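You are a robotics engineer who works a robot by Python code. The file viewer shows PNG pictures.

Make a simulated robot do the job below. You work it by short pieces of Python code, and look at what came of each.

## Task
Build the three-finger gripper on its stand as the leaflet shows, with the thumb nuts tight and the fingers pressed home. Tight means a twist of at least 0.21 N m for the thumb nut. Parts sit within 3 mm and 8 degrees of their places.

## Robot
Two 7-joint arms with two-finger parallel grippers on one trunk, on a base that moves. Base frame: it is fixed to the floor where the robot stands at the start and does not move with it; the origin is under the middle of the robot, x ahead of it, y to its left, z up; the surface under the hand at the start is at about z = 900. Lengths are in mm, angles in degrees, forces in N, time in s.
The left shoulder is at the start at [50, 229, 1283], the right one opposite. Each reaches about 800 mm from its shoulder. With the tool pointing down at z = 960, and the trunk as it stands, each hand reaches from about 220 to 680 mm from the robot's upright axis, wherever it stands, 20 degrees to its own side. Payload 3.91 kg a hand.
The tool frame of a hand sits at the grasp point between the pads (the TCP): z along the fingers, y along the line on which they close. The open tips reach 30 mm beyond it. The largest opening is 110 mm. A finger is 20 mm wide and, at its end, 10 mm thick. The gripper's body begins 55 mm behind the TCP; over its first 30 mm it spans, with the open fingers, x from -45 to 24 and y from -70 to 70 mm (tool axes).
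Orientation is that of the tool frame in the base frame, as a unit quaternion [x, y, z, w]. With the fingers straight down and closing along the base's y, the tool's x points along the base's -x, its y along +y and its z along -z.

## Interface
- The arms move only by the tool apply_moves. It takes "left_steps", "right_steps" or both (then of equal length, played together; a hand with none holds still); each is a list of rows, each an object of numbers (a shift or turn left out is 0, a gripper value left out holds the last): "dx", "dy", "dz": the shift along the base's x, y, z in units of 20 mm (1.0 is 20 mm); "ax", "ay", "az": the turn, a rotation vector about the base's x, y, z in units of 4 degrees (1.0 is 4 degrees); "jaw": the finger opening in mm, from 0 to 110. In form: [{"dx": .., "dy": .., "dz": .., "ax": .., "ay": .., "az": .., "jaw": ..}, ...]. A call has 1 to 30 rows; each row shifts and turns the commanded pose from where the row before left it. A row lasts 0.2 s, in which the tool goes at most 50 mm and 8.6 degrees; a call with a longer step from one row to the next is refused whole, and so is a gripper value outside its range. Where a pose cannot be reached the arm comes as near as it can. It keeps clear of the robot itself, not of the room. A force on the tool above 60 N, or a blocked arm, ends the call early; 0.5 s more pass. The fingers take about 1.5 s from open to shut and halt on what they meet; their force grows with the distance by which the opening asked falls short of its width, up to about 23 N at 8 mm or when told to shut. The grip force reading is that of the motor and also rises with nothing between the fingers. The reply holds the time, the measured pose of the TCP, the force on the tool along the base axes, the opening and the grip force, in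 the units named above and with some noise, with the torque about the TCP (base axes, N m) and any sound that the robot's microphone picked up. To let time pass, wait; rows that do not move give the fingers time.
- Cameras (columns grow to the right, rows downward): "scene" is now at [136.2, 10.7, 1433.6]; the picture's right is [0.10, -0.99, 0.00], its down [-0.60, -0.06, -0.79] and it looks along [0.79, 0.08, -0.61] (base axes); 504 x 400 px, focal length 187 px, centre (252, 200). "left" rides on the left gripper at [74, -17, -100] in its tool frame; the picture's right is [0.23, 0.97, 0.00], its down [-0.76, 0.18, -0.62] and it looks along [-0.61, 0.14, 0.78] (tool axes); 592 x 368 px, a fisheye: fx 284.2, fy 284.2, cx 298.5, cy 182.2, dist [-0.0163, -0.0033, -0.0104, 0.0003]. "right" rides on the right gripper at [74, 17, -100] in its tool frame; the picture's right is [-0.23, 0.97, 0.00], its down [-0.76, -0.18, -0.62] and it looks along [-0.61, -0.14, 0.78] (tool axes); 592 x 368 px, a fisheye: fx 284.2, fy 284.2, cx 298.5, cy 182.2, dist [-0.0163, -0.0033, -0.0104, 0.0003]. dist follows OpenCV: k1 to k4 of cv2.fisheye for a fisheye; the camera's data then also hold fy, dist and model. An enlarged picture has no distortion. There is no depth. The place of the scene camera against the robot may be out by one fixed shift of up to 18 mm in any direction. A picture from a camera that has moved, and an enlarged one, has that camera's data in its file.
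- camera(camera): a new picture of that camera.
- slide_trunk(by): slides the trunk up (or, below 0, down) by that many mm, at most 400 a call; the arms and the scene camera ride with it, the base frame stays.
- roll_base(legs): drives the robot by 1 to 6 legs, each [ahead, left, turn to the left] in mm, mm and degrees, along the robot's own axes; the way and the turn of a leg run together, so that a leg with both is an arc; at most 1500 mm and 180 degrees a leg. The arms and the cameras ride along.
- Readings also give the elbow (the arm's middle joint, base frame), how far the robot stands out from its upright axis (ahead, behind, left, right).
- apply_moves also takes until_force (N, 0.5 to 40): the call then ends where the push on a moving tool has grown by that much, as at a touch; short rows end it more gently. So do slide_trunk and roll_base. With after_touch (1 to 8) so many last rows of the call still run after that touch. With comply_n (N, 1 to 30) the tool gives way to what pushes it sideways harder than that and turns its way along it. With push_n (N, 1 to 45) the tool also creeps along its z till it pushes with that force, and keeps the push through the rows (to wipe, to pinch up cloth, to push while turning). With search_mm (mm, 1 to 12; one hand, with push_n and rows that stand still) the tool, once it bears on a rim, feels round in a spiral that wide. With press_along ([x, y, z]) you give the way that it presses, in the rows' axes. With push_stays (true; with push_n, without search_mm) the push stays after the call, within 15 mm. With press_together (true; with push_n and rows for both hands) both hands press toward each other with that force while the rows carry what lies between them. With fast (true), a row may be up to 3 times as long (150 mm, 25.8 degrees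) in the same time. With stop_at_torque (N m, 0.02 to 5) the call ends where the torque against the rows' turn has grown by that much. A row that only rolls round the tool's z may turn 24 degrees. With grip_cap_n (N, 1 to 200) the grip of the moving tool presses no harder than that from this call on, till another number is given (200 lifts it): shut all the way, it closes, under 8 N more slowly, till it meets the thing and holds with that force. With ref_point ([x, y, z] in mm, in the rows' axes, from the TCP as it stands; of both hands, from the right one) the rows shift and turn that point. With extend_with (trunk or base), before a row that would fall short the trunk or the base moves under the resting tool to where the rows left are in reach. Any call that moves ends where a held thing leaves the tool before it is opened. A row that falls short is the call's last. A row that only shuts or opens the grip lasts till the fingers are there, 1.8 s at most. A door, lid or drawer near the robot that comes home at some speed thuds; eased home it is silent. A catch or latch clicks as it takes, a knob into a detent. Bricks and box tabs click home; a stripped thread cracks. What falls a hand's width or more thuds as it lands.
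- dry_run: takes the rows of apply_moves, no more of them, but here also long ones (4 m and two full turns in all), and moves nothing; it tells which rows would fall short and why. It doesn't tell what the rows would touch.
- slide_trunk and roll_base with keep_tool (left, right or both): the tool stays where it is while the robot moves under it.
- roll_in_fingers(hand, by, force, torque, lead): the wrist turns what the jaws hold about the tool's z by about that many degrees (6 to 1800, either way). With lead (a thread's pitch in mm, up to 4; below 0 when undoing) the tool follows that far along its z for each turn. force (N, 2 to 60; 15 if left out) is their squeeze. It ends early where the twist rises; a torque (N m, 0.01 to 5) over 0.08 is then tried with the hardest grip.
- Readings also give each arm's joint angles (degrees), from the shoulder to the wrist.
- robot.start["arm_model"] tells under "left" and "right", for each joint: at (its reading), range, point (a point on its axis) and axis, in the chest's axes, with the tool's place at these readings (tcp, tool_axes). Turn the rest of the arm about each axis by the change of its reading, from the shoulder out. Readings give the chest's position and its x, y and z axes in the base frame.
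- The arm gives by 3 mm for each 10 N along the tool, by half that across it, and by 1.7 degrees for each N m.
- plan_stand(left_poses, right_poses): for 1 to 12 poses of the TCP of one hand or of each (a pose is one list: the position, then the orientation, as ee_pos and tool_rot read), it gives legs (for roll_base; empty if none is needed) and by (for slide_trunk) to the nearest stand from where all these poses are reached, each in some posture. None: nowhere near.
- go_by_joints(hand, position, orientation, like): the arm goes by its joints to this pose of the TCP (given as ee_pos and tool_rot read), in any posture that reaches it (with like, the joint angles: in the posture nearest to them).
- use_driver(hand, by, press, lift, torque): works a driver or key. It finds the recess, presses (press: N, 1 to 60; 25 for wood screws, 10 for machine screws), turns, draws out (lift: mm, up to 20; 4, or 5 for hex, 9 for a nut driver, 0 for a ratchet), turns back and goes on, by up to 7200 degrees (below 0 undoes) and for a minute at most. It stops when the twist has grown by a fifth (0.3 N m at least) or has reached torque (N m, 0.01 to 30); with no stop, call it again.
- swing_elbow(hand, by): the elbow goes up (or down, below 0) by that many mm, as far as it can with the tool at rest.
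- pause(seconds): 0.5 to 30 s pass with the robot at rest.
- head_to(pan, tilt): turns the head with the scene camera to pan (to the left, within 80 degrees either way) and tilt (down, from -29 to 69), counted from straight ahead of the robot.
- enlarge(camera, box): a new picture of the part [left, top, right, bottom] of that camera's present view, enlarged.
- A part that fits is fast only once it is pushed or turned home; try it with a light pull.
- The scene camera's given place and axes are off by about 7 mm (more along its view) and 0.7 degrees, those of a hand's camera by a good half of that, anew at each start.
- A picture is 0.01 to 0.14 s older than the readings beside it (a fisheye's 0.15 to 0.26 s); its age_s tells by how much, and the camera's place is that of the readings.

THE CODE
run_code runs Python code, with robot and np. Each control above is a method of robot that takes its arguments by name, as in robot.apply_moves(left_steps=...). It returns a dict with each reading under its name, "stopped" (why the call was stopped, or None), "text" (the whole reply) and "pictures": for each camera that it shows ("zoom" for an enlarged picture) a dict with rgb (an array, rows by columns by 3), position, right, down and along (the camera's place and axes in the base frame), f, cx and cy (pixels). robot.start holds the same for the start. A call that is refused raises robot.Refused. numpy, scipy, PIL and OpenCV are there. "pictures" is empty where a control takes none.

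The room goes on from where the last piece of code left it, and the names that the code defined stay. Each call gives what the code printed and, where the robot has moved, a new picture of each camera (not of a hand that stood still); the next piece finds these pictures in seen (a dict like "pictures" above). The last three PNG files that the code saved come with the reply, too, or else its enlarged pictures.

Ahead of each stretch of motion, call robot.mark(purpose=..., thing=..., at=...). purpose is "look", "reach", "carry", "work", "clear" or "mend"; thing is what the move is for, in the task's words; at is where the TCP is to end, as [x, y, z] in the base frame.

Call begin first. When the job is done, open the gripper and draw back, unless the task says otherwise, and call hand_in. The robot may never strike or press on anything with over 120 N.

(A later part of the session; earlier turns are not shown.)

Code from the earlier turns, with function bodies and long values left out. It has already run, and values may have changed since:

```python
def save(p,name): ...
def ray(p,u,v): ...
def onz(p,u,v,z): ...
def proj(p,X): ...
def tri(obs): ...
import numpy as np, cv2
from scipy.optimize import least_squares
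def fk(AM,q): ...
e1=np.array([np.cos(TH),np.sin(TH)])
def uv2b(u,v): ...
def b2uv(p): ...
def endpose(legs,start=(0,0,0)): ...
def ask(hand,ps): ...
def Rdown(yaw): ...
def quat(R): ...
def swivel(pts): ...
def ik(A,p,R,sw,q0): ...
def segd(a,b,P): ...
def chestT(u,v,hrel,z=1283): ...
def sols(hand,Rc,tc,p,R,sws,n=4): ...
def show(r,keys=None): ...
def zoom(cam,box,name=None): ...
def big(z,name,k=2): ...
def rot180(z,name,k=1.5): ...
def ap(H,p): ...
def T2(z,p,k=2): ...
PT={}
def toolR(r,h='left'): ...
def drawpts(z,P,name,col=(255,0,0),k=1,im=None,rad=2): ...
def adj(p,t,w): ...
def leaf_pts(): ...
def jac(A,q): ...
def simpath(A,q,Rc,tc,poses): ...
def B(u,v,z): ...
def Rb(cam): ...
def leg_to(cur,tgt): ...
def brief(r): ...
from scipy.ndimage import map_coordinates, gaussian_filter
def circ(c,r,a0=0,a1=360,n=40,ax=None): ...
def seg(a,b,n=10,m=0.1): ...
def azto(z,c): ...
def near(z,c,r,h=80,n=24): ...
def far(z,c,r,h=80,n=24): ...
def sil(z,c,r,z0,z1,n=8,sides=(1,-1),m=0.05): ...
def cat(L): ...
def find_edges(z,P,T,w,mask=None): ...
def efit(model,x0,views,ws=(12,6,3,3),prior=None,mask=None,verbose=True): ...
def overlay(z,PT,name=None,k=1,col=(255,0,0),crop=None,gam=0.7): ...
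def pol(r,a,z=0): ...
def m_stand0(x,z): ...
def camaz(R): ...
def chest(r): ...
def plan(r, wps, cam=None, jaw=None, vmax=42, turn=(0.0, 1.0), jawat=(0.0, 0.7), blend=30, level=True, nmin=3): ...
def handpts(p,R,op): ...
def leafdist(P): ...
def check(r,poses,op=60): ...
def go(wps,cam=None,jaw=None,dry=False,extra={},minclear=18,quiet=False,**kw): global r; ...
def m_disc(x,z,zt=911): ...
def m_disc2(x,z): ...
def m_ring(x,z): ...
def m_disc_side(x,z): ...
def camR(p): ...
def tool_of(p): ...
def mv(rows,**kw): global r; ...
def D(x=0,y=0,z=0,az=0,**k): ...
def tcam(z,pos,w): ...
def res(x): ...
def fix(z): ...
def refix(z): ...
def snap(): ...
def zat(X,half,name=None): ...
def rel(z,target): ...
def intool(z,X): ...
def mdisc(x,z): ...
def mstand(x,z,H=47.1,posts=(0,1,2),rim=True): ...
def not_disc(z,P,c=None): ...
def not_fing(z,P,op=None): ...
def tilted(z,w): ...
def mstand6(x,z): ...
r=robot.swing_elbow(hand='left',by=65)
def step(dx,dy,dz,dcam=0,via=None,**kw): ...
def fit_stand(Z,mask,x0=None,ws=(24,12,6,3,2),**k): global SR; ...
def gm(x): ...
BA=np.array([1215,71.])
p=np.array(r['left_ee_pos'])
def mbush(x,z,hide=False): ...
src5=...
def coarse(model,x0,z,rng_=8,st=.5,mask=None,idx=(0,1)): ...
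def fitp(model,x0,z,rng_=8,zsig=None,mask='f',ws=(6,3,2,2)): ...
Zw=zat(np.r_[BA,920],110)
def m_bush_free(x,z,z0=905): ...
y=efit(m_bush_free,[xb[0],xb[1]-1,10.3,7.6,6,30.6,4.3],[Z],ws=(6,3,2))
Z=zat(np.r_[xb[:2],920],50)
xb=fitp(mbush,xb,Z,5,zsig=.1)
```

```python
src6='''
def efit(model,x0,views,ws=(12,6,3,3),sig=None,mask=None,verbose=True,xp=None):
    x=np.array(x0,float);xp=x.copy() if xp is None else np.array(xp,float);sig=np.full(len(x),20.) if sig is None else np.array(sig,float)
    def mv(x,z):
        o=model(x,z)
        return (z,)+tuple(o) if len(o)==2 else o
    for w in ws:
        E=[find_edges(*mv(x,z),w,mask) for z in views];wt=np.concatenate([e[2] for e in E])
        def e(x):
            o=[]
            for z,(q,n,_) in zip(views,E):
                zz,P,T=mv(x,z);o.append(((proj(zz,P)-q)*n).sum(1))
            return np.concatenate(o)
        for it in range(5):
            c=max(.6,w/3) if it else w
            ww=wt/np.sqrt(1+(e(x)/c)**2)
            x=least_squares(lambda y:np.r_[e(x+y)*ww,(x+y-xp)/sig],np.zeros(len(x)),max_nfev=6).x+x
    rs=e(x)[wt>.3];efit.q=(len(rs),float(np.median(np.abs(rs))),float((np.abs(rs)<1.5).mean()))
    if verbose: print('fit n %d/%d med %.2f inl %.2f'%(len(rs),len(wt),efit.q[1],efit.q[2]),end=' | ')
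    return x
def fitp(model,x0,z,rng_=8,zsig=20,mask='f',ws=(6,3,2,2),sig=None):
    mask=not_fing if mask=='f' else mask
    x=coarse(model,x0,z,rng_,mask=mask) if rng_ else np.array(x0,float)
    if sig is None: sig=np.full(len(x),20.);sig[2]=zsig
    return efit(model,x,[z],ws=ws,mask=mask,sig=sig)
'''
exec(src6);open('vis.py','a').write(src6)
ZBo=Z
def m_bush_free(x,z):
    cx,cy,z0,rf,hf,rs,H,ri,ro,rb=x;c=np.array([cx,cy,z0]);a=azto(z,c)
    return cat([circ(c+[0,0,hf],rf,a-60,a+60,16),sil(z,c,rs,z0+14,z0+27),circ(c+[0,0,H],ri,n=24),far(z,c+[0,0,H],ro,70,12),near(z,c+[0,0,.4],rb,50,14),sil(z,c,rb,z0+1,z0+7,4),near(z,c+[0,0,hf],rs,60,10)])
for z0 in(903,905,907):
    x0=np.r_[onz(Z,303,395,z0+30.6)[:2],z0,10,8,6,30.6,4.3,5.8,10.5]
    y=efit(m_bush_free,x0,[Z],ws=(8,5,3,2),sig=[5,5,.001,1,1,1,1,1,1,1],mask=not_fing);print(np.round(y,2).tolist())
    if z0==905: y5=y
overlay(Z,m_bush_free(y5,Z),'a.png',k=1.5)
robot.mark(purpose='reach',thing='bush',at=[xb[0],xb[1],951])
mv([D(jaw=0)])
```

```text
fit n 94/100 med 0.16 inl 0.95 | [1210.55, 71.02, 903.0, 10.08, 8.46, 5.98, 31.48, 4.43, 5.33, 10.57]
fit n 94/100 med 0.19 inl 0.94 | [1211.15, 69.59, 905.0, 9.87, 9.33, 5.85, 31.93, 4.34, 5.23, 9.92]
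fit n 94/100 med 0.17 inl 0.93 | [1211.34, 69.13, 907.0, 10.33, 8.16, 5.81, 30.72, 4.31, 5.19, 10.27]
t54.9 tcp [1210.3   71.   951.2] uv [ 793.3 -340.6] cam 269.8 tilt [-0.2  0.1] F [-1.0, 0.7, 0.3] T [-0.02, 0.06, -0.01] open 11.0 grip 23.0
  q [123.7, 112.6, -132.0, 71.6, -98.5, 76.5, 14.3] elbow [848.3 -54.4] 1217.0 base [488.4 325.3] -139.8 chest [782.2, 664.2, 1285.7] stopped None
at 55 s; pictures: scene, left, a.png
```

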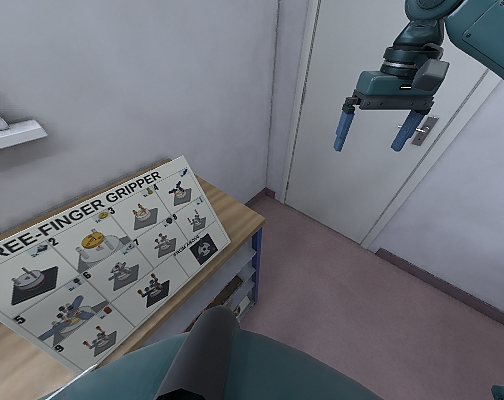

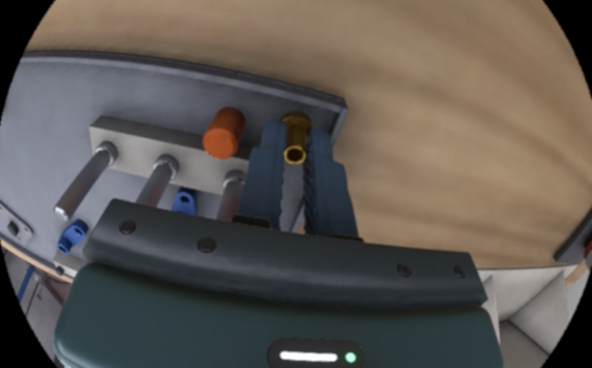

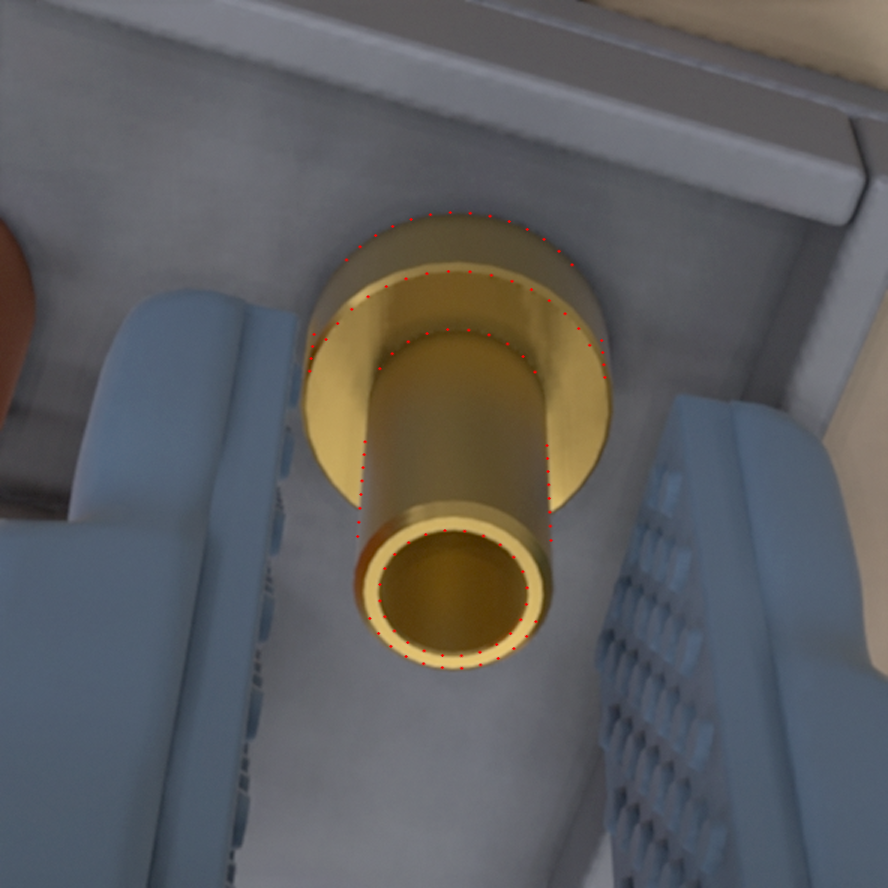

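```python
BS=1.0
def mbush(x,z):
    c=np.array(x[:3]);a=azto(z,c);s=BS
    return cat([circ(c+[0,0,8.4*s],10.0*s,a-50,a+50,12),sil(z,c,5.92*s,c[2]+18*s,c[2]+28*s,6),circ(c+[0,0,31.2*s],4.39*s,n=28),far(z,c+[0,0,31.2*s],5.28*s,60,12),near(z,c+[0,0,.4],10.47*s,50,14),near(z,c+[0,0,8.4*s],5.92*s,50,8)])
Z=zat(np.r_[xb[:2],920],50)
xb=fitp(mbush,np.r_[xb[:2]+[.5,-1.5],904],Z,3,mask=None);HT=intool(Z,xb);print(xb,HT)
overlay(Z,mbush(xb,Z),'a.png')
ST=np.array([701.3,-1.0,971.3,36.25])
def post(k,S=None): S=ST if S is None else S; return S[:3]+pol(36,S[3]+120*k)
print([b2uv(post(k)) for k in range(3)])
def hover(X,cam,H): return np.array(X,float)-Rb(cam)@H
tgt=hover(post(2)+[0,0,47+14],270,HT);print(tgt)
robot.mark(purpose='carry',thing='bush',at=list(tgt-[0,0,61]))
p=np.array(r['left_ee_pos'])
go([p+[0,0,75],B(690,-345,1100),B(380,-348,1105),tgt],cam=270,blend=36)
```

```text
fit n 85/86 med 0.26 inl 0.91 | [1210.9   71.2  905.3] [ 0.4 -0.2 46.4]
[array([ 312.6, -297.1]), array([ 250.5, -291.7]), array([ 276.9, -348.2])]
[ 705.   -36.5 1078.7]
18 rows; arm clear 96 hand clear 127 short 0.0 q end [ 100.   39. -116.   52.  -71.   79.   60.]
t59.0 tcp [ 706.1  -37.2 1081.5] uv [ 277.6 -348.8] cam 269.8 tilt [0.1 0.2] F [-0.3, 0.2, -0.1] T [0.01, -0.01, 0.0] open 10.9 grip 22.6
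  q [99.8, 38.7, -115.9, 51.8, -71.4, 79.7, 59.4] elbow [ 523.3 -184.6] 1318.4 base [488.4 325.3] -139.8 chest [782.2, 664.3, 1285.7] stopped None
at 59 s; pictures: scene, left, a.png
```

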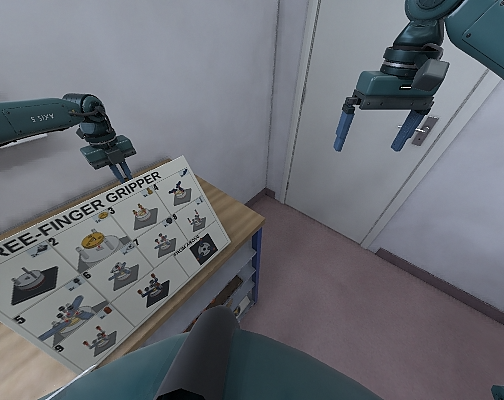

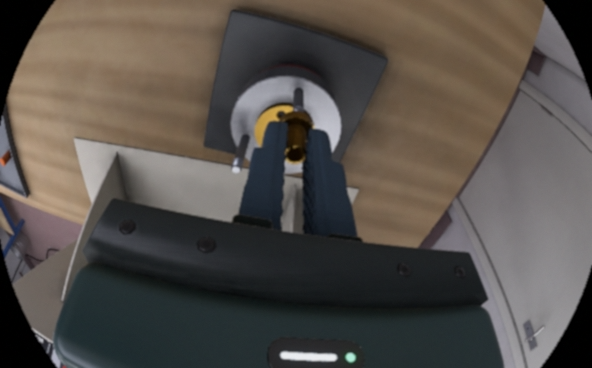

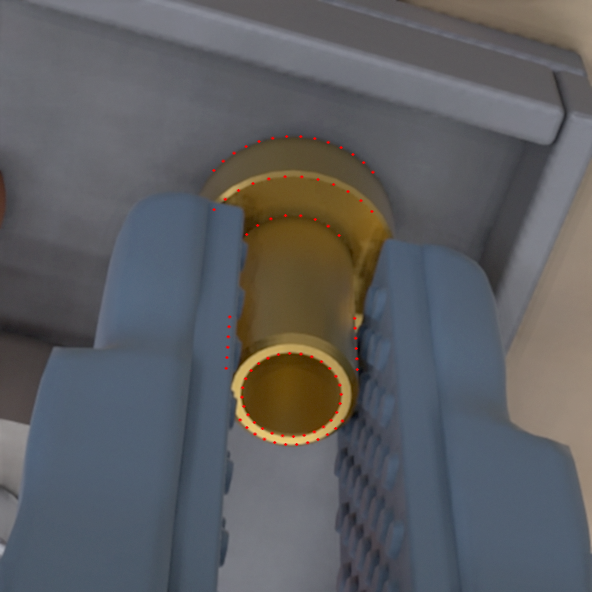

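```python
def hullmask(z,P,shapes):
    uv=proj(z,P);m=np.ones(len(P),bool)
    for S in shapes:
        h=cv2.convexHull(proj(z,S).astype(np.float32))
        m&=np.array([cv2.pointPolygonTest(h,(float(u),float(v)),False)<0 for u,v in uv])
    return m
def cyl(c,r_,z0,z1): return np.vstack([circ(np.r_[c[:2],c[2]+z0],r_,n=16)[0],circ(np.r_[c[:2],c[2]+z1],r_,n=16)[0]])
def body(z): return z['tcp']+np.array([[x,y,zz] for x in(-45,25) for y in(-70,70) for zz in(-54,-60)])@z['R'].T
HELD=[(11.3,0,9),(6.6,0,32)]
def held(z): return z['tcp']+z['R']@HT
def mk(z,P): return not_fing(z,P)&hullmask(z,P,[cyl(held(z),*h) for h in HELD]+[body(z)])
def mstand(x,z,posts=(0,1,2),bush=()):
    c=np.array(x[:3]);L=[circ(c,47.03,n=70),near(z,c+[0,0,8],25,70,16)]
    for k in posts:
        p=c+pol(36,x[3]+120*k)
        if k in bush: L+=[sil(z,p,5.92,c[2]+12,c[2]+28,6),near(z,p+[0,0,.4],10.47,50,10),circ(p+[0,0,47.1],2.87,n=14)]
        else: L+=[near(z,p,3.9,n=8),sil(z,p,3.9,c[2],c[2]+35),circ(p+[0,0,47.1],2.87,n=14)]
    L+=[circ(c+pol(17.03,x[3]+25+120*k,8),4.09,n=12) for k in range(3)]
    return cat(L)
Z=zat(ST[:3]+[0,0,20],75)
SR=fitp(mstand,ST,Z,4,mask=mk,sig=[20,20,20,.3]);print(SR)
Zh=zat(held(Z)+[0,0,15],50)
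xb=fitp(mbush,held(Zh),Zh,0,mask=None);print(xb,intool(Zh,xb),'need',np.round(post(2,SR)+[0,0,47.1]-xb,2).tolist())
P=mstand(SR,Z)[0];overlay(Z,np.vstack([P[mk(Z,P)],mbush(xb,Z)[0]]),'a.png',k=1.5)
```

```text
fit n 112/236 med 0.28 inl 0.86 | [699.2  -1.2 972.3  36.2]
fit n 79/86 med 0.27 inl 0.97 | [ 705.3  -37.7 1035.6] [ 0.2  0.  46.8] need [-2.28, 0.79, -16.28]
at 59 s; pictures: a.png
```

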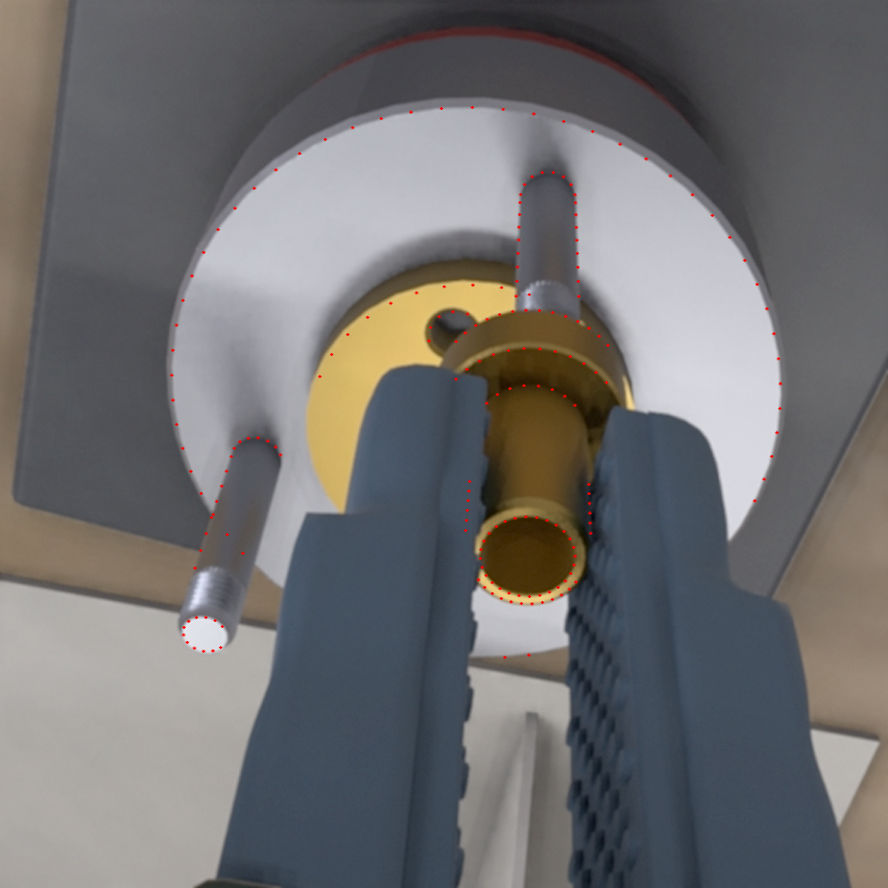

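```python
def ends(r):
    if r['stopped']: r['stopped']=r['stopped'][:60]
def brief(r):
    p=np.array(r['left_ee_pos']);R=toolR(r);x,y,h=r['robot x, y, heading']
    print(f"t{r['t']} tcp {p} cam {camaz(R):.1f} tilt {np.degrees(R[:2,2]).round(1)} F {r['left_contact_force']} T {r['left_torque']} open {r['left_opening']} grip {r['left_grasp_force']} q {[round(a) for a in r['left_joint angles']]} elb {r['left_elbow'][2]:.0f} ch {r['chest position'][2]:.0f}")
    known=('t:','left_','right_','trunk travel','robot x','stands out','chest ','head pan','left joints allow','right joints allow')
    ex=[l.split('; the commanded')[0] for l in r['text'].split('\n') if not l.startswith(known)]
    if ex: print('  >>',ex)
def insert(dx,dy,gap,depth,az=0,force=5,over=1.5,speed=5,**kw):
    # sideways while coming down to 3 mm over the mouth, slowly into it, then on down
    g=max(gap-3,0);rows=[D(dx*.6,dy*.6,-g*.25,az*.6),D(dx*.4,dy*.4,-g*.35,az*.4),D(z=-g*.4)]
    rest=gap-g+depth+over;zs=[]
    while rest>1e-6:
        done=gap-g+depth+over-rest
        s=2.0 if (done<7 or rest<over+4) else speed
        s=min(s,rest);zs.append(s);rest-=s
    return mv(rows+[D(z=-s) for s in zs],until_force=force,**kw)
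robot.mark(purpose='carry',thing='bush',at=[705,-37,1018])
insert(-2.28,.79,16.3,47.1)
Z=zat(ST[:3]+[0,0,20],110)
SR=fitp(lambda x,z:mstand(x,z,posts=(0,1)),SR,Z,4,mask=mk,sig=[20,20,20,.3]);print(SR)
Zh=zat(held(Z)+[0,0,15],50)
xb=fitp(mbush,held(Zh),Zh,0,mask=None);print(xb,intool(Zh,xb),'need',np.round(post(2,SR)-xb,2).tolist())
P=mstand(SR,Z)[0];overlay(Z,np.vstack([P[mk(Z,P)],mbush(xb,Z)[0]]),'a.png',k=1.3)
```

```text
t63.2 tcp [ 704.2  -36.1 1019.7] cam 269.8 tilt [0.1 0.2] F [-0.3, 0.5, -0.3] T [0.0, 0.02, 0.03] open 10.9 grip 23.0 q [93, 37, -116, 49, -72, 74, 59] elb 1290 ch 1286
  >> ['stopped in row 17 (left hand): the force on the tool changed by as much as was asked']
fit n 61/198 med 0.21 inl 0.93 | [700.5   0.3 972.5  36.2]
fit n 73/86 med 1.06 inl 0.70 | [704.2 -35.5 972.1] [ 0.1  0.  46.7] need [0.24, -0.07, 0.37]
at 63 s; pictures: scene, left, a.png
```

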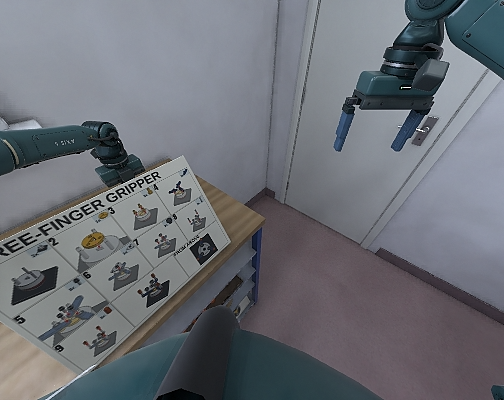

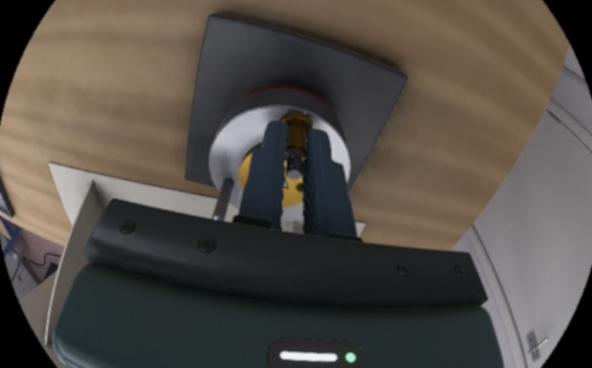

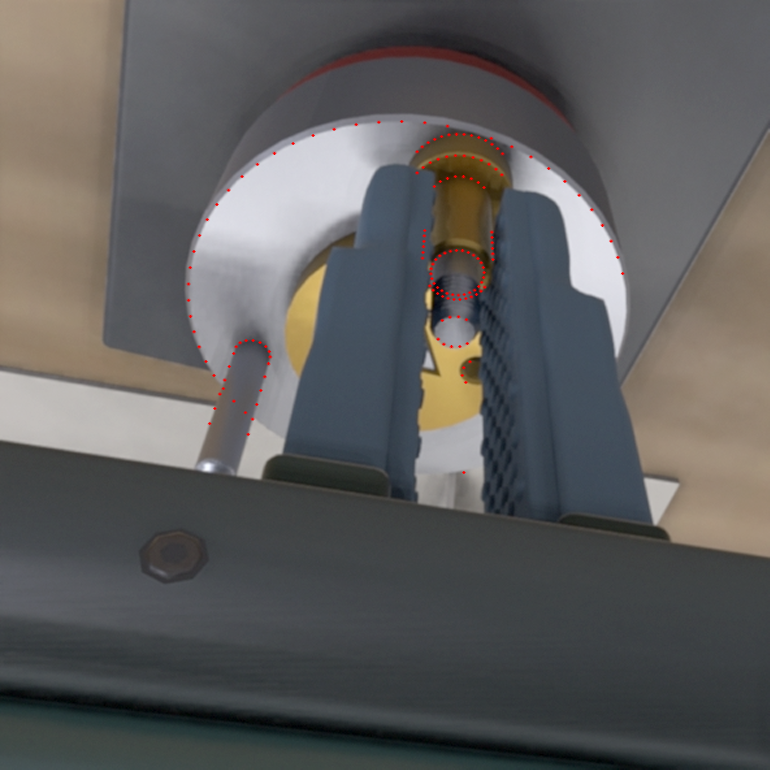

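```python
def base_to(u,v=321,h=-140):
    global r
    x,y,hh=r['robot x, y, heading']
    hd=h+11.2
    if abs(hd-hh)<1: hd=hh
    r=robot.roll_base(legs=[leg_to((x,y,hh),list(uv2b(u,v))+[hd])]);brief(r)
    x,y,hh=r['robot x, y, heading'];print('  base',b2uv((x,y)),round(hh-11.2,1))
robot.mark(purpose='clear',thing='bush',at=[704,-36,1095])
mv([D(jaw=24),D(z=10),D(z=22),D(z=26),D(z=18)])
BB=np.array([1485,129.3])
robot.mark(purpose='reach',thing='bush',at=[BB[0],BB[1],951])
base_to(488+115)
go([B(800,-335,1095),np.r_[BB,1040],np.r_[BB,990]],cam=270,blend=36)
Z=zat(np.r_[BB,920],55)
xb=fitp(mbush,np.r_[BB,905],Z,10,zsig=.05);print(xb,intool(Z,xb))
overlay(Z,mbush(xb,Z),'a.png',k=.7)
```

```text
t64.9 tcp [ 704.2  -37.1 1096.9] cam 270.0 tilt [0.1 0.2] F [0.3, -0.8, 0.2] T [-0.04, 0.02, 0.03] open 23.7 grip 0.1 q [101, 39, -114, 52, -72, 82, 60] elb 1327 ch 1286
t66.7 tcp [ 818.3  -21.5 1095.7] cam 270.1 tilt [0.1 0.2] F [0.0, -0.6, 1.0] T [0.01, 0.0, -0.02] open 23.7 grip 0.0 q [101, 39, -114, 51, -72, 82, 59] elb 1323 ch 1287
  base [603.1 320.2] -139.6
20 rows; arm clear 112 hand clear 125 short 0.0 q end [ 125.  112. -119.   40. -102.   83.  -19.]
t71.1 tcp [1483.6  130.   992.4] cam 270.1 tilt [0.  0.4] F [-0.6, 0.1, 0.0] T [0.0, 0.04, 0.02] open 23.7 grip 0.0 q [123, 113, -117, 42, -101, 84, -18] elb 1223 ch 1285
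fit n 86/86 med 1.44 inl 0.52 | [1484.5  126.8  905. ] [ 2.7  1.1 87.1]
at 71 s; pictures: scene, right, left, a.png
```

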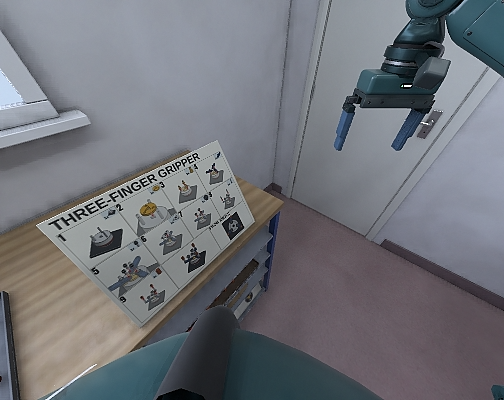

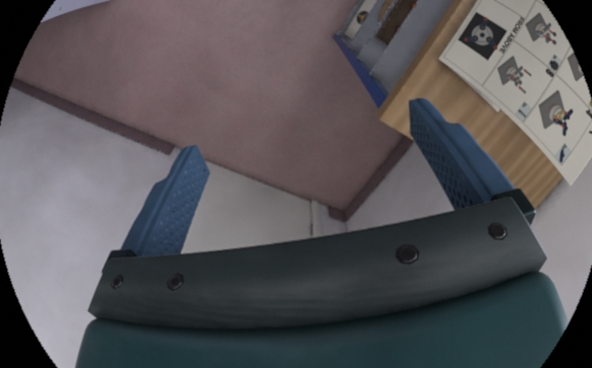

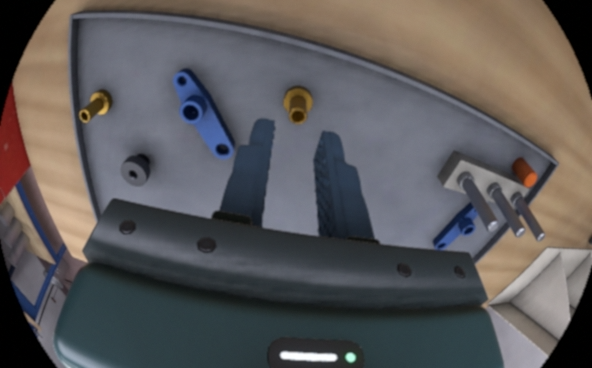

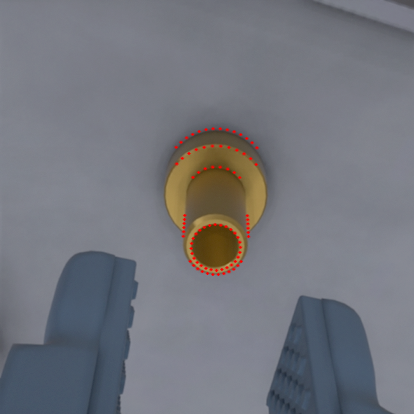

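```python
xb=fitp(mbush,np.r_[BB,905],Z,10,zsig=3);print(xb,intool(Z,xb))
Lw=snap()
for n,uv,zz in[('bushC',(85,116),936),('armC boss',(191,111),927),('armC long',(223,151),913),('armC short',(181,79),913),('nutC',(133,174),928)]:
    X=onz(Lw,*uv,zz);PT[n]=X;print(n,X,b2uv(X))
ZAC=zat(PT['armC boss']-[0,0,10],62);ZNC=zat(PT['nutC']-[0,0,10],35);ZBC=zat(PT['bushC']-[0,0,15],35)
def pick_down(Z,x,tz,jaw=None,cam=None,vmax=15,guard=4):
    # x: foot of the part as seen in Z; tz: TCP height over that foot
    t=np.r_[x[:2],x[2]+tz];h=Z['tcp'][2]-t[2]
    return go([rel(Z,t+[0,0,h*.55]),rel(Z,t)],jaw=jaw,cam=cam,vmax=vmax,blend=8,quiet=True,extra=dict(until_force=guard))
pick_down(Z,xb,46)
Z=zat(xb+[0,0,15],50)
xb=fitp(mbush,xb,Z,5,zsig=3);t=intool(Z,xb);print(xb,t)
if efit.q[2]>.7 and abs(t[0])<3 and abs(t[1])<3 and 42<t[2]<50 and not r['stopped']:
    mv([D(jaw=0)])
    Z=zat(xb+[0,0,15],50);xb=fitp(mbush,xb,Z,3,mask=None);HT=intool(Z,xb);print(HT)
overlay(Z,mbush(xb,Z),'a.png',k=.7)
```

```text
fit n 86/86 med 0.19 inl 0.93 | [1483.9  128.5  900.5] [ 0.9  1.5 91.6]
bushC [1636.8  181.7  936. ] [1233.2 -314.8]
armC boss [1551.7  154.1  927. ] [1144.3 -325.4]
armC long [1522.   186.6  913. ] [1121.5 -287.7]
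armC short [1568.2  140.2  913. ] [1157.8 -342.2]
nutC [1591.3  229.1  928. ] [1197.7 -259.5]
t73.5 tcp [1482.8  128.3  948.3] cam 270.0 tilt [ 0.  -0.5] F [0.9, -0.3, -1.2] T [-0.01, 0.01, 0.04] open 23.7 grip 0.0 q [132, 113, -129, 37, -100, 78, -19] elb 1203 ch 1284
fit n 76/86 med 1.25 inl 0.57 | [1482.8  131.1  900.9] [-2.1 -0.3 47.3]
at 73 s; pictures: scene, left, a.png
```

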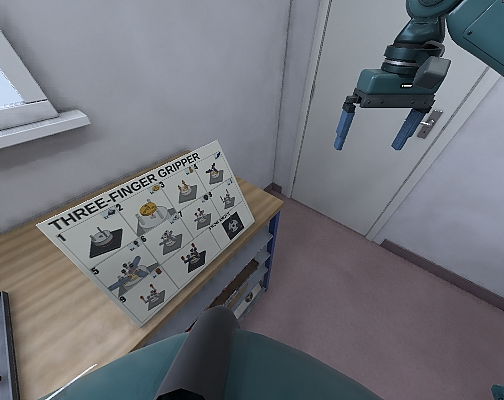

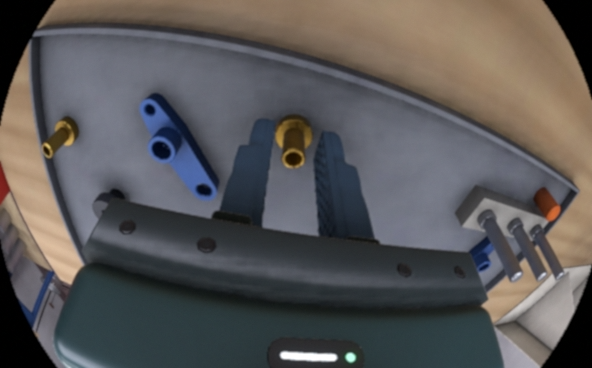

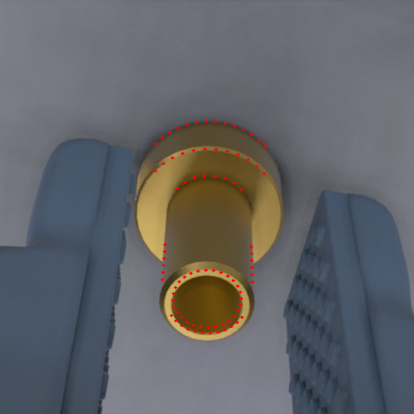

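```python
def fitz(model,x0,z,rng_=4,zs=(-4,-2,0,2,4),mask='f',**k):
    best=None
    for dz in zs:
        x=np.array(x0,float);d=x[:3]-z['position'];x[:3]+=d*dz/d[2]
        mk_=not_fing if mask=='f' else mask
        x=coarse(model,x,z,rng_,mask=mk_) if rng_ else x
        sig=k.get('sig',np.r_[20,20,5,np.full(len(x)-3,20.)])
        x=efit(model,x,[z],ws=(5,3,2,2),mask=mk_,sig=sig,verbose=False);sc=efit.q[0]*efit.q[2]-10*efit.q[1]
        if best is None or sc>best[0]: best=(sc,x,efit.q)
    efit.q=best[2];print('fit n %d med %.2f inl %.2f'%efit.q,end=' | ');return best[1]
xb=fitz(mbush,xb,Z);t=intool(Z,xb);print(xb,t)
src=open('mot.py').read().replace("<0.25: tilt=tilt*0","<0.65: tilt=tilt*0\n    else: tilt=tilt*.6")
_b=brief;exec(src);open('mot.py','w').write(src)
if efit.q[2]>.7 and abs(t[0])<3 and abs(t[1])<3 and 41<t[2]<50:
    mv([D(jaw=0)])
    Z=zat(xb+[0,0,15],50);xb=fitz(mbush,xb,Z,1.5,mask=None);HT=intool(Z,xb);print(HT)
overlay(Z,mbush(xb,Z),'a.png',k=.7)
```

```text
fit n 85 med 0.21 inl 0.88 | [1483.5  129.2  905.4] [-0.1 -0.7 42.8]
t74.0 tcp [1482.8  128.3  948.3] cam 270.0 tilt [ 0.  -0.5] F [-0.2, -0.5, 0.0] T [-0.02, 0.02, 0.03] open 10.9 grip 22.8 q [132, 113, -129, 38, -100, 78, -19] elb 1203 ch 1284
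fit n 78 med 0.33 inl 0.97 | [-0.  -0.1 42.3]
at 74 s; pictures: scene, left, a.png
```

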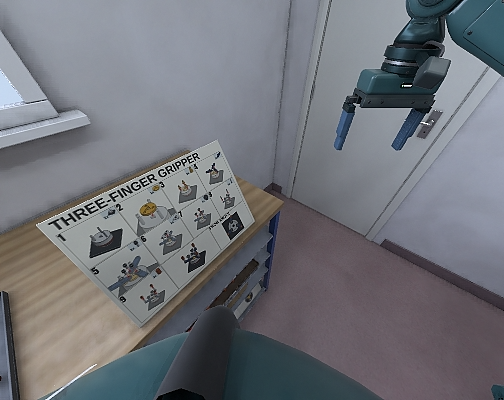

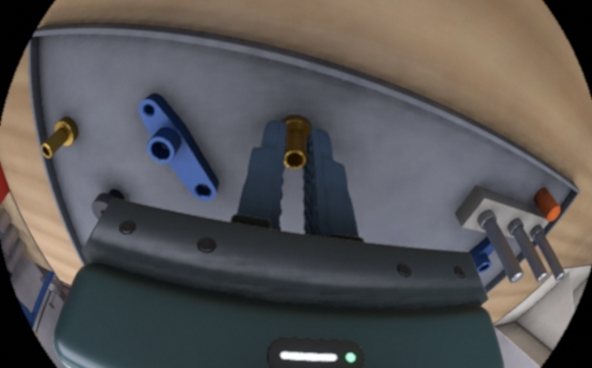

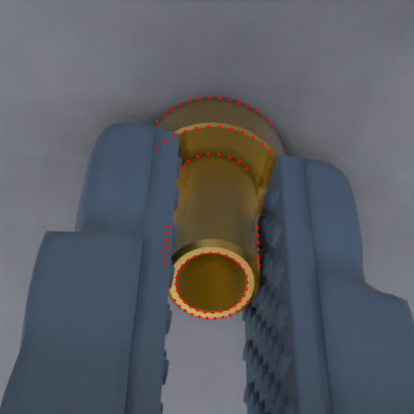

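```python
def measure(k,bush,model,zoff=47.1,half=80,hh=50,hz=15,name='a.png',kk=1.1,rng_=8):
    global SR,HT
    Z=zat(ST[:3]+[0,0,20],half)
    ms=lambda x,z:mstand(x,z,bush=bush)
    SR=fitz(ms,ST,Z,rng_,zs=(0,),mask=mk,sig=[20,20,20,.4]);print(SR)
    Zh=zat(held(Z)+[0,0,hz],hh)
    xb=efit(model,held(Zh),[Zh],ws=(5,3,2,2),sig=[5,5,1]);n=post(k,SR)+[0,0,zoff]-xb;print('held',intool(Zh,xb),'need',np.round(n,2).tolist())
    P=ms(SR,Z)[0];overlay(Z,np.vstack([P[mk(Z,P)],model(xb,Z)[0]]),name,k=kk)
    return n
tgt=hover(post(0)+[0,0,47+15],270,HT)
robot.mark(purpose='carry',thing='bush',at=list(tgt-[0,0,62]))
p=np.array(r['left_ee_pos'])
if go([p+[0,0,90],B(900,-325,1095),B(420,-300,1100),tgt],cam=270,blend=36):
    n=measure(0,(2,),mbush)
```

```text
23 rows; arm clear 86 hand clear 78 short 0.0 q end [  97.   28. -111.   49.  -74.   80.   69.]
t79.1 tcp [ 732.1   21.2 1073.5] cam 270.0 tilt [ 0.1 -0.4] F [-0.4, 0.1, -0.9] T [-0.02, -0.02, 0.01] open 10.9 grip 23.1 q [95, 29, -108, 50, -77, 81, 69] elb 1304 ch 1284
fit n 205 med 0.81 inl 0.69 | [700.8  -1.9 974.   36.1]
fit n 79/86 med 0.35 inl 0.96 | held [-0.3  0.  42.9] need [-1.47, -2.35, -8.8]
at 79 s; pictures: scene, left, a.png
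```

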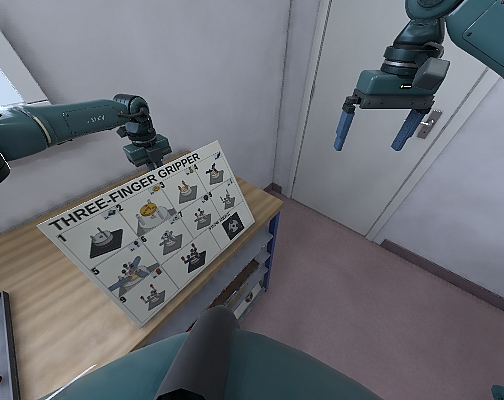

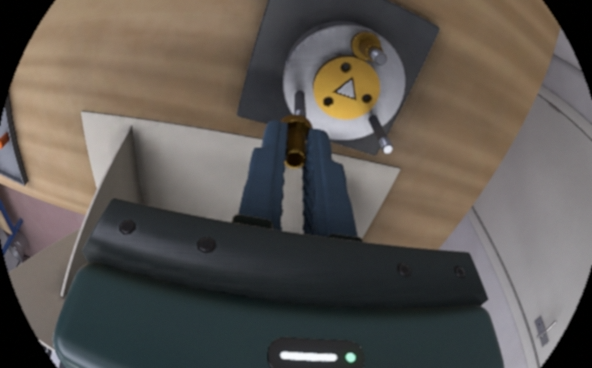

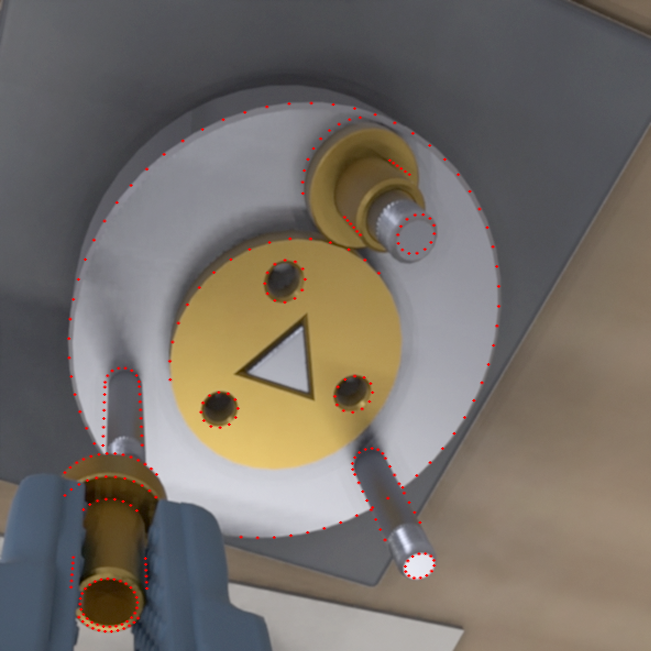

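```python
DO=np.zeros(4)
def mstand(x,z,posts=(0,1,2),bush=(),disc=True):
    c=np.array(x[:3]);L=[circ(c,47.03,n=70)]
    for k in posts:
        p=c+pol(36,x[3]+120*k)
        if k in bush: L+=[sil(z,p,4.0,c[2]+40,c[2]+45,3),circ(p+[0,0,47.1],2.87,n=14)]
        else: L+=[near(z,p,3.9,n=8),sil(z,p,3.9,c[2],c[2]+35),circ(p+[0,0,47.1],2.87,n=14)]
    if disc:
        o=x[4:8] if len(x)>=8 else DO;d=c+[o[0],o[1],8+o[2]]
        L+=[circ(d,25,n=36)]+[circ(d+pol(17.03,x[3]+o[3]+25+120*k),4.09,n=12) for k in range(3)]
    return cat(L)
Z=zat(ST[:3]+[0,0,20],80)
ms=lambda x,z:mstand(x,z,bush=(2,))
x=fitz(ms,np.r_[ST,0,0,0,0],Z,5,mask=mk,sig=[20,20,20,1,.5,.5,.5,2]);print(np.round(x,2).tolist())
def ms6(x,z):
    zz=tilted(z,x[8:10]);return (zz,)+ms(x,zz)
y=efit(ms6,np.r_[x,0,0],[Z],ws=(4,3,2),mask=mk,sig=[20,20,20,1,.5,.5,.5,2,.5,.5]);print(np.round(y,2).tolist())
Zt=tilted(Z,y[8:10])
for ZZ,xx in((Z,x),(Zt,y)): print(post(0,xx)+[0,0,47.1]-held(ZZ))
P=ms(y,Zt)[0];overlay(Zt,P[mk(Zt,P)],'a.png',k=1.3)
```

```text
fit n 206 med 0.31 inl 0.95 | [699.58, -1.12, 971.91, 36.07, 0.56, -0.24, -0.65, -0.03]
fit n 206/238 med 0.23 inl 0.96 | [699.58, -0.29, 972.19, 36.13, 0.54, -0.22, -0.8, -0.06, 0.24, 0.0]
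[ -2.8  -1.3 -11.5]
[ -2.8  -1.  -11.5]
at 79 s; pictures: a.png
```

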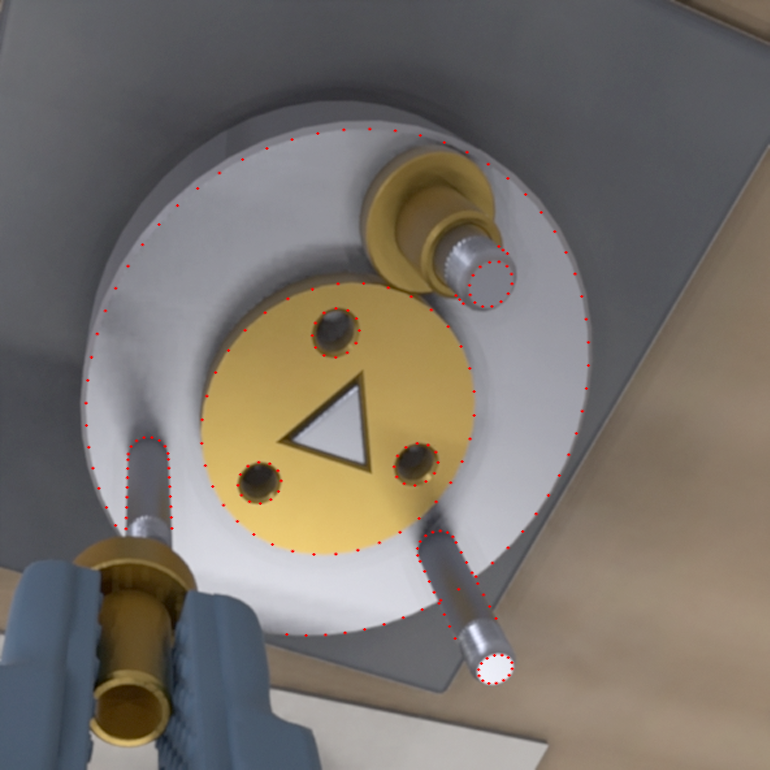

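```python
DO=np.array([.55,-.23,-.6,0])
def measure(k,bush,model,zoff=47.1,half=80,hh=50,hz=15,name='a.png',kk=1.0,rng_=6,zs=(-3,-1,1,3),x0=None):
    global SR,HT
    Z=zat(ST[:3]+[0,0,20],half)
    ms=lambda x,z:mstand(x,z,bush=bush)
    SR=fitz(ms,ST if x0 is None else x0,Z,rng_,zs=zs,mask=mk,sig=[20,20,20,.4]);print(SR)
    Zh=zat(held(Z)+[0,0,hz],hh)
    xb=efit(model,held(Zh),[Zh],ws=(5,3,2,2),sig=[5,5,1]);n=post(k,SR)+[0,0,zoff]-xb;print('held',intool(Zh,xb),'need',np.round(n,2).tolist(),'by pick fit',post(k,SR)+[0,0,zoff]-held(Zh))
    P=ms(SR,Z)[0];overlay(Z,np.vstack([P[mk(Z,P)],model(xb,Z)[0]]),name,k=kk)
    return n
insert(-2.8,-1.2,11.3,47.1)
n=measure(0,(0,2),mbush,zoff=0,half=110)
```

```text
t81.7 tcp [ 728.2   21.8 1049.4] cam 270.1 tilt [ 0.2 -0.3] F [2.0, 2.0, -1.0] T [0.09, -0.06, -0.03] open 10.9 grip 22.9 q [92, 27, -108, 47, -77, 80, 68] elb 1288 ch 1284
  >> ['stopped in row 11 (left hand): the force on the tool changed by as much as was asked']
fit n 181 med 0.53 inl 0.91 | [699.6   0.2 972.9  36.1]
fit n 79/86 med 0.41 inl 0.95 | held [-0.4  0.1 43.1] need [0.4, -0.03, -33.59] by pick fit [  0.2   0.3 -34.4]
at 82 s; pictures: scene, left, a.png
```

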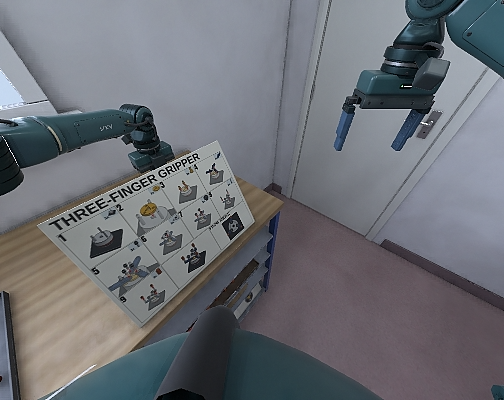

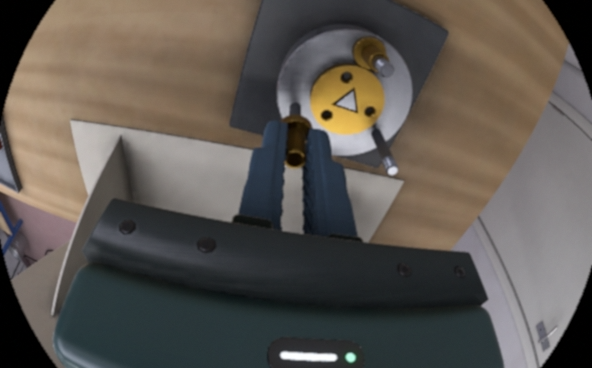

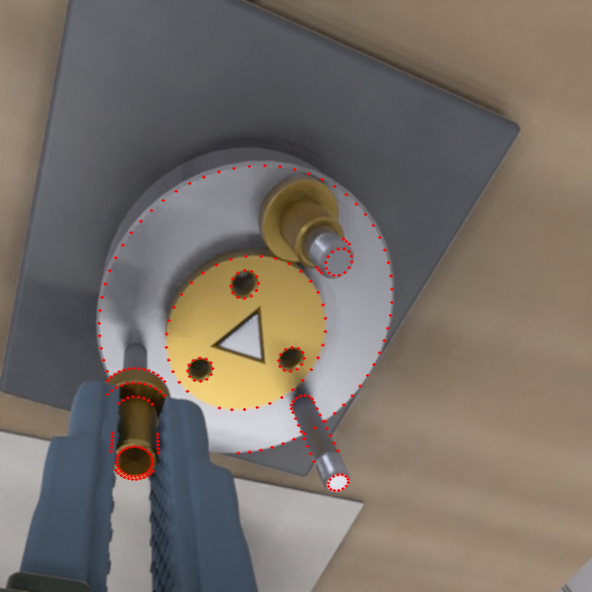

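```python
mv([D(.6,.5,-2)]+[D(z=-5)]*5+[D(z=-2)]*5,until_force=8)
n=measure(0,(0,2),mbush,zoff=0,half=120,kk=.8)
```

```text
t85.0 tcp [ 730.1   21.  1015.4] cam 269.9 tilt [ 0.  -0.3] F [-1.5, 0.7, -0.9] T [0.02, 0.05, 0.0] open 10.9 grip 22.9 q [89, 27, -108, 46, -78, 76, 68] elb 1274 ch 1284
fit n 174 med 0.32 inl 0.94 | [700.3  -0.4 972.3  36.1]
fit n 71/86 med 0.65 inl 0.82 | held [-0.4  0.  43. ] need [-0.22, -0.04, 0.29] by pick fit [-0.4  0.3 -0.4]
at 85 s; pictures: scene, left, a.png
```

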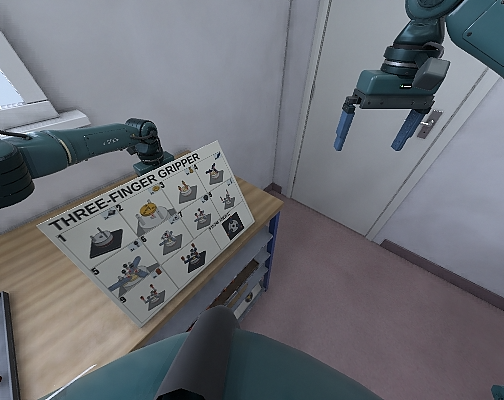

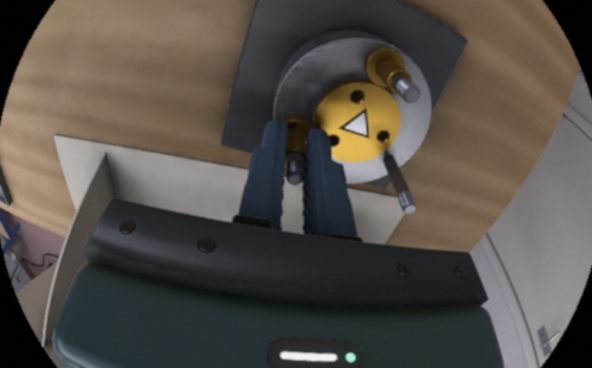

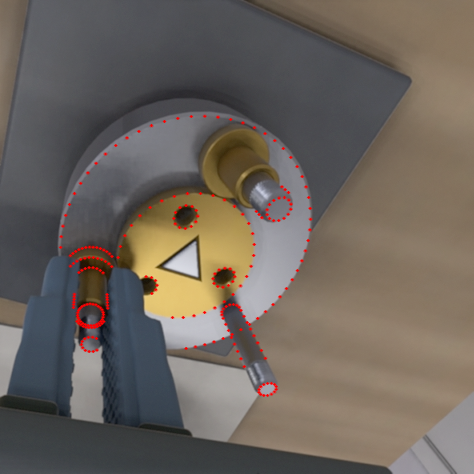

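```python
robot.mark(purpose='clear',thing='bush',at=[730,21,1095])
mv([D(jaw=23),D(z=10),D(z=24),D(z=28),D(z=18)])
BC=np.array([1636.8,181.7])
robot.mark(purpose='reach',thing='bush',at=[BC[0],BC[1],951])
base_to(760)
go([B(960,-315,1095),np.r_[BC,1040],np.r_[BC,988]],cam=270,blend=36)
Z=zat(np.r_[BC,920],55)
xb=fitz(mbush,np.r_[BC,903],Z,10,zs=(-2,2));print(xb,intool(Z,xb))
overlay(Z,mbush(xb,Z),'a.png',k=.7)
```

```text
t86.7 tcp [ 729.9   22.6 1094.7] cam 269.9 tilt [ 0.  -0.3] F [0.0, 0.5, -0.1] T [-0.03, -0.01, -0.01] open 22.9 grip 0.0 q [97, 29, -106, 50, -77, 84, 70] elb 1312 ch 1284
t88.7 tcp [ 884.5   52.4 1095. ] cam 270.2 tilt [ 0.  -0.3] F [-0.2, 0.2, 0.2] T [0.01, -0.01, -0.01] open 22.9 grip 0.0 q [97, 29, -106, 50, -77, 84, 70] elb 1311 ch 1284
  base [757.5 317.8] -139.3
22 rows; arm clear 101 hand clear 78 short 0.0 q end [ 116.  118. -113.   50.  -99.   82.  -15.]
t93.7 tcp [1639.8  185.9  989.8] cam 270.2 tilt [ 0.  -0.3] F [-0.2, -0.3, -0.3] T [-0.01, 0.0, 0.0] open 22.9 grip 0.0 q [115, 118, -113, 51, -98, 82, -15] elb 1224 ch 1284
fit n 86 med 0.22 inl 0.93 | [1641.4  184.4  906.1] [-0.5 -1.2 82.7]
at 94 s; pictures: scene, right, left, a.png
```

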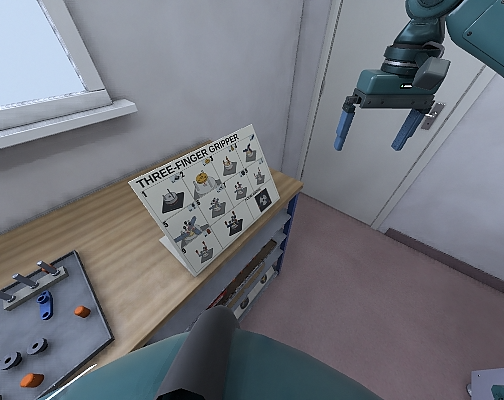

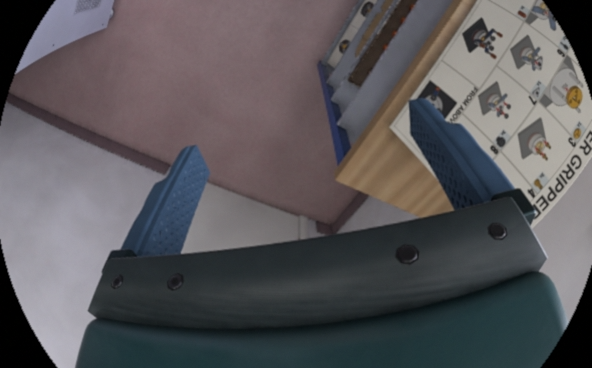

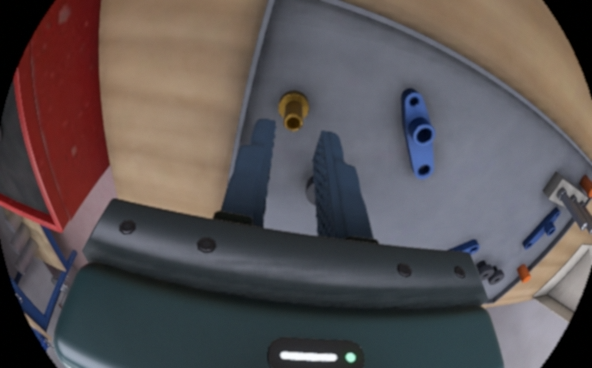

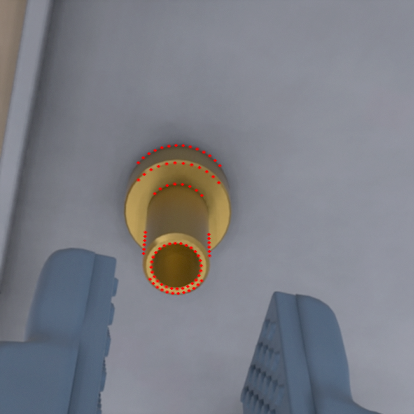

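```python
def grip_check(model,x,tz,hz=15,half=50,tol=3.):
    global HT,Z
    Z=zat(x[:3]+[0,0,hz],half);x=fitz(model,x,Z,4);t=intool(Z,x[:3]);print('before grip',t)
    ok=efit.q[2]>.65 and abs(t[0])<tol and abs(t[1])<tol and abs(t[2]-tz)<5 and not r['stopped']
    if ok:
        mv([D(jaw=0)])
        Z=zat(x[:3]+[0,0,hz],half);x=fitz(model,x,Z,1.5,zs=(-2,0,2),mask=None);HT=intool(Z,x[:3]);print('held',HT)
    overlay(Z,model(x,Z),'b.png',k=.7)
    return ok,x
xb[2]=905.5
pick_down(Z,xb,46)
ok,xb=grip_check(mbush,xb,46)
if ok:
    tgt=hover(post(1)+[0,0,47+20],270,HT);du=757.5-520
    robot.mark(purpose='carry',thing='bush',at=list(tgt-[0,0,67]))
    p=np.array(r['left_ee_pos'])
    go([p+[0,0,90],B(1050,-305,1090),tgt+np.r_[e1*du,0]],cam=270,blend=36)
```

```text
t95.7 tcp [1640.4  183.6  951.8] cam 270.2 tilt [ 0.1 -0.4] F [-0.2, -0.4, 0.4] T [0.01, 0.0, 0.02] open 22.9 grip 0.1 q [121, 117, -123, 46, -96, 77, -17] elb 1209 ch 1283
fit n 83 med 0.17 inl 0.90 | before grip [-2.4 -1.9 47.4]
t96.5 tcp [1639.   183.3  950.4] cam 270.2 tilt [ 0.1 -0.4] F [-0.7, 0.3, -0.8] T [0.01, 0.03, 0.01] open 11.0 grip 22.9 q [121, 117, -123, 46, -96, 77, -17] elb 1212 ch 1283
fit n 71 med 0.84 inl 0.69 | held [-2.9 -0.3 46.3]
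23 rows; arm clear 94 hand clear 75 short 0.0 q end [  96.   33. -105.   56.  -79.   83.   71.]
t101.7 tcp [ 902.7   54.8 1085.7] cam 269.6 tilt [ 0.2 -0.3] F [-0.4, -0.2, 0.1] T [-0.03, 0.01, -0.02] open 11.0 grip 23.1 q [97, 33, -106, 56, -79, 83, 71] elb 1306 ch 1283
at 102 s; pictures: scene, left, b.png
```

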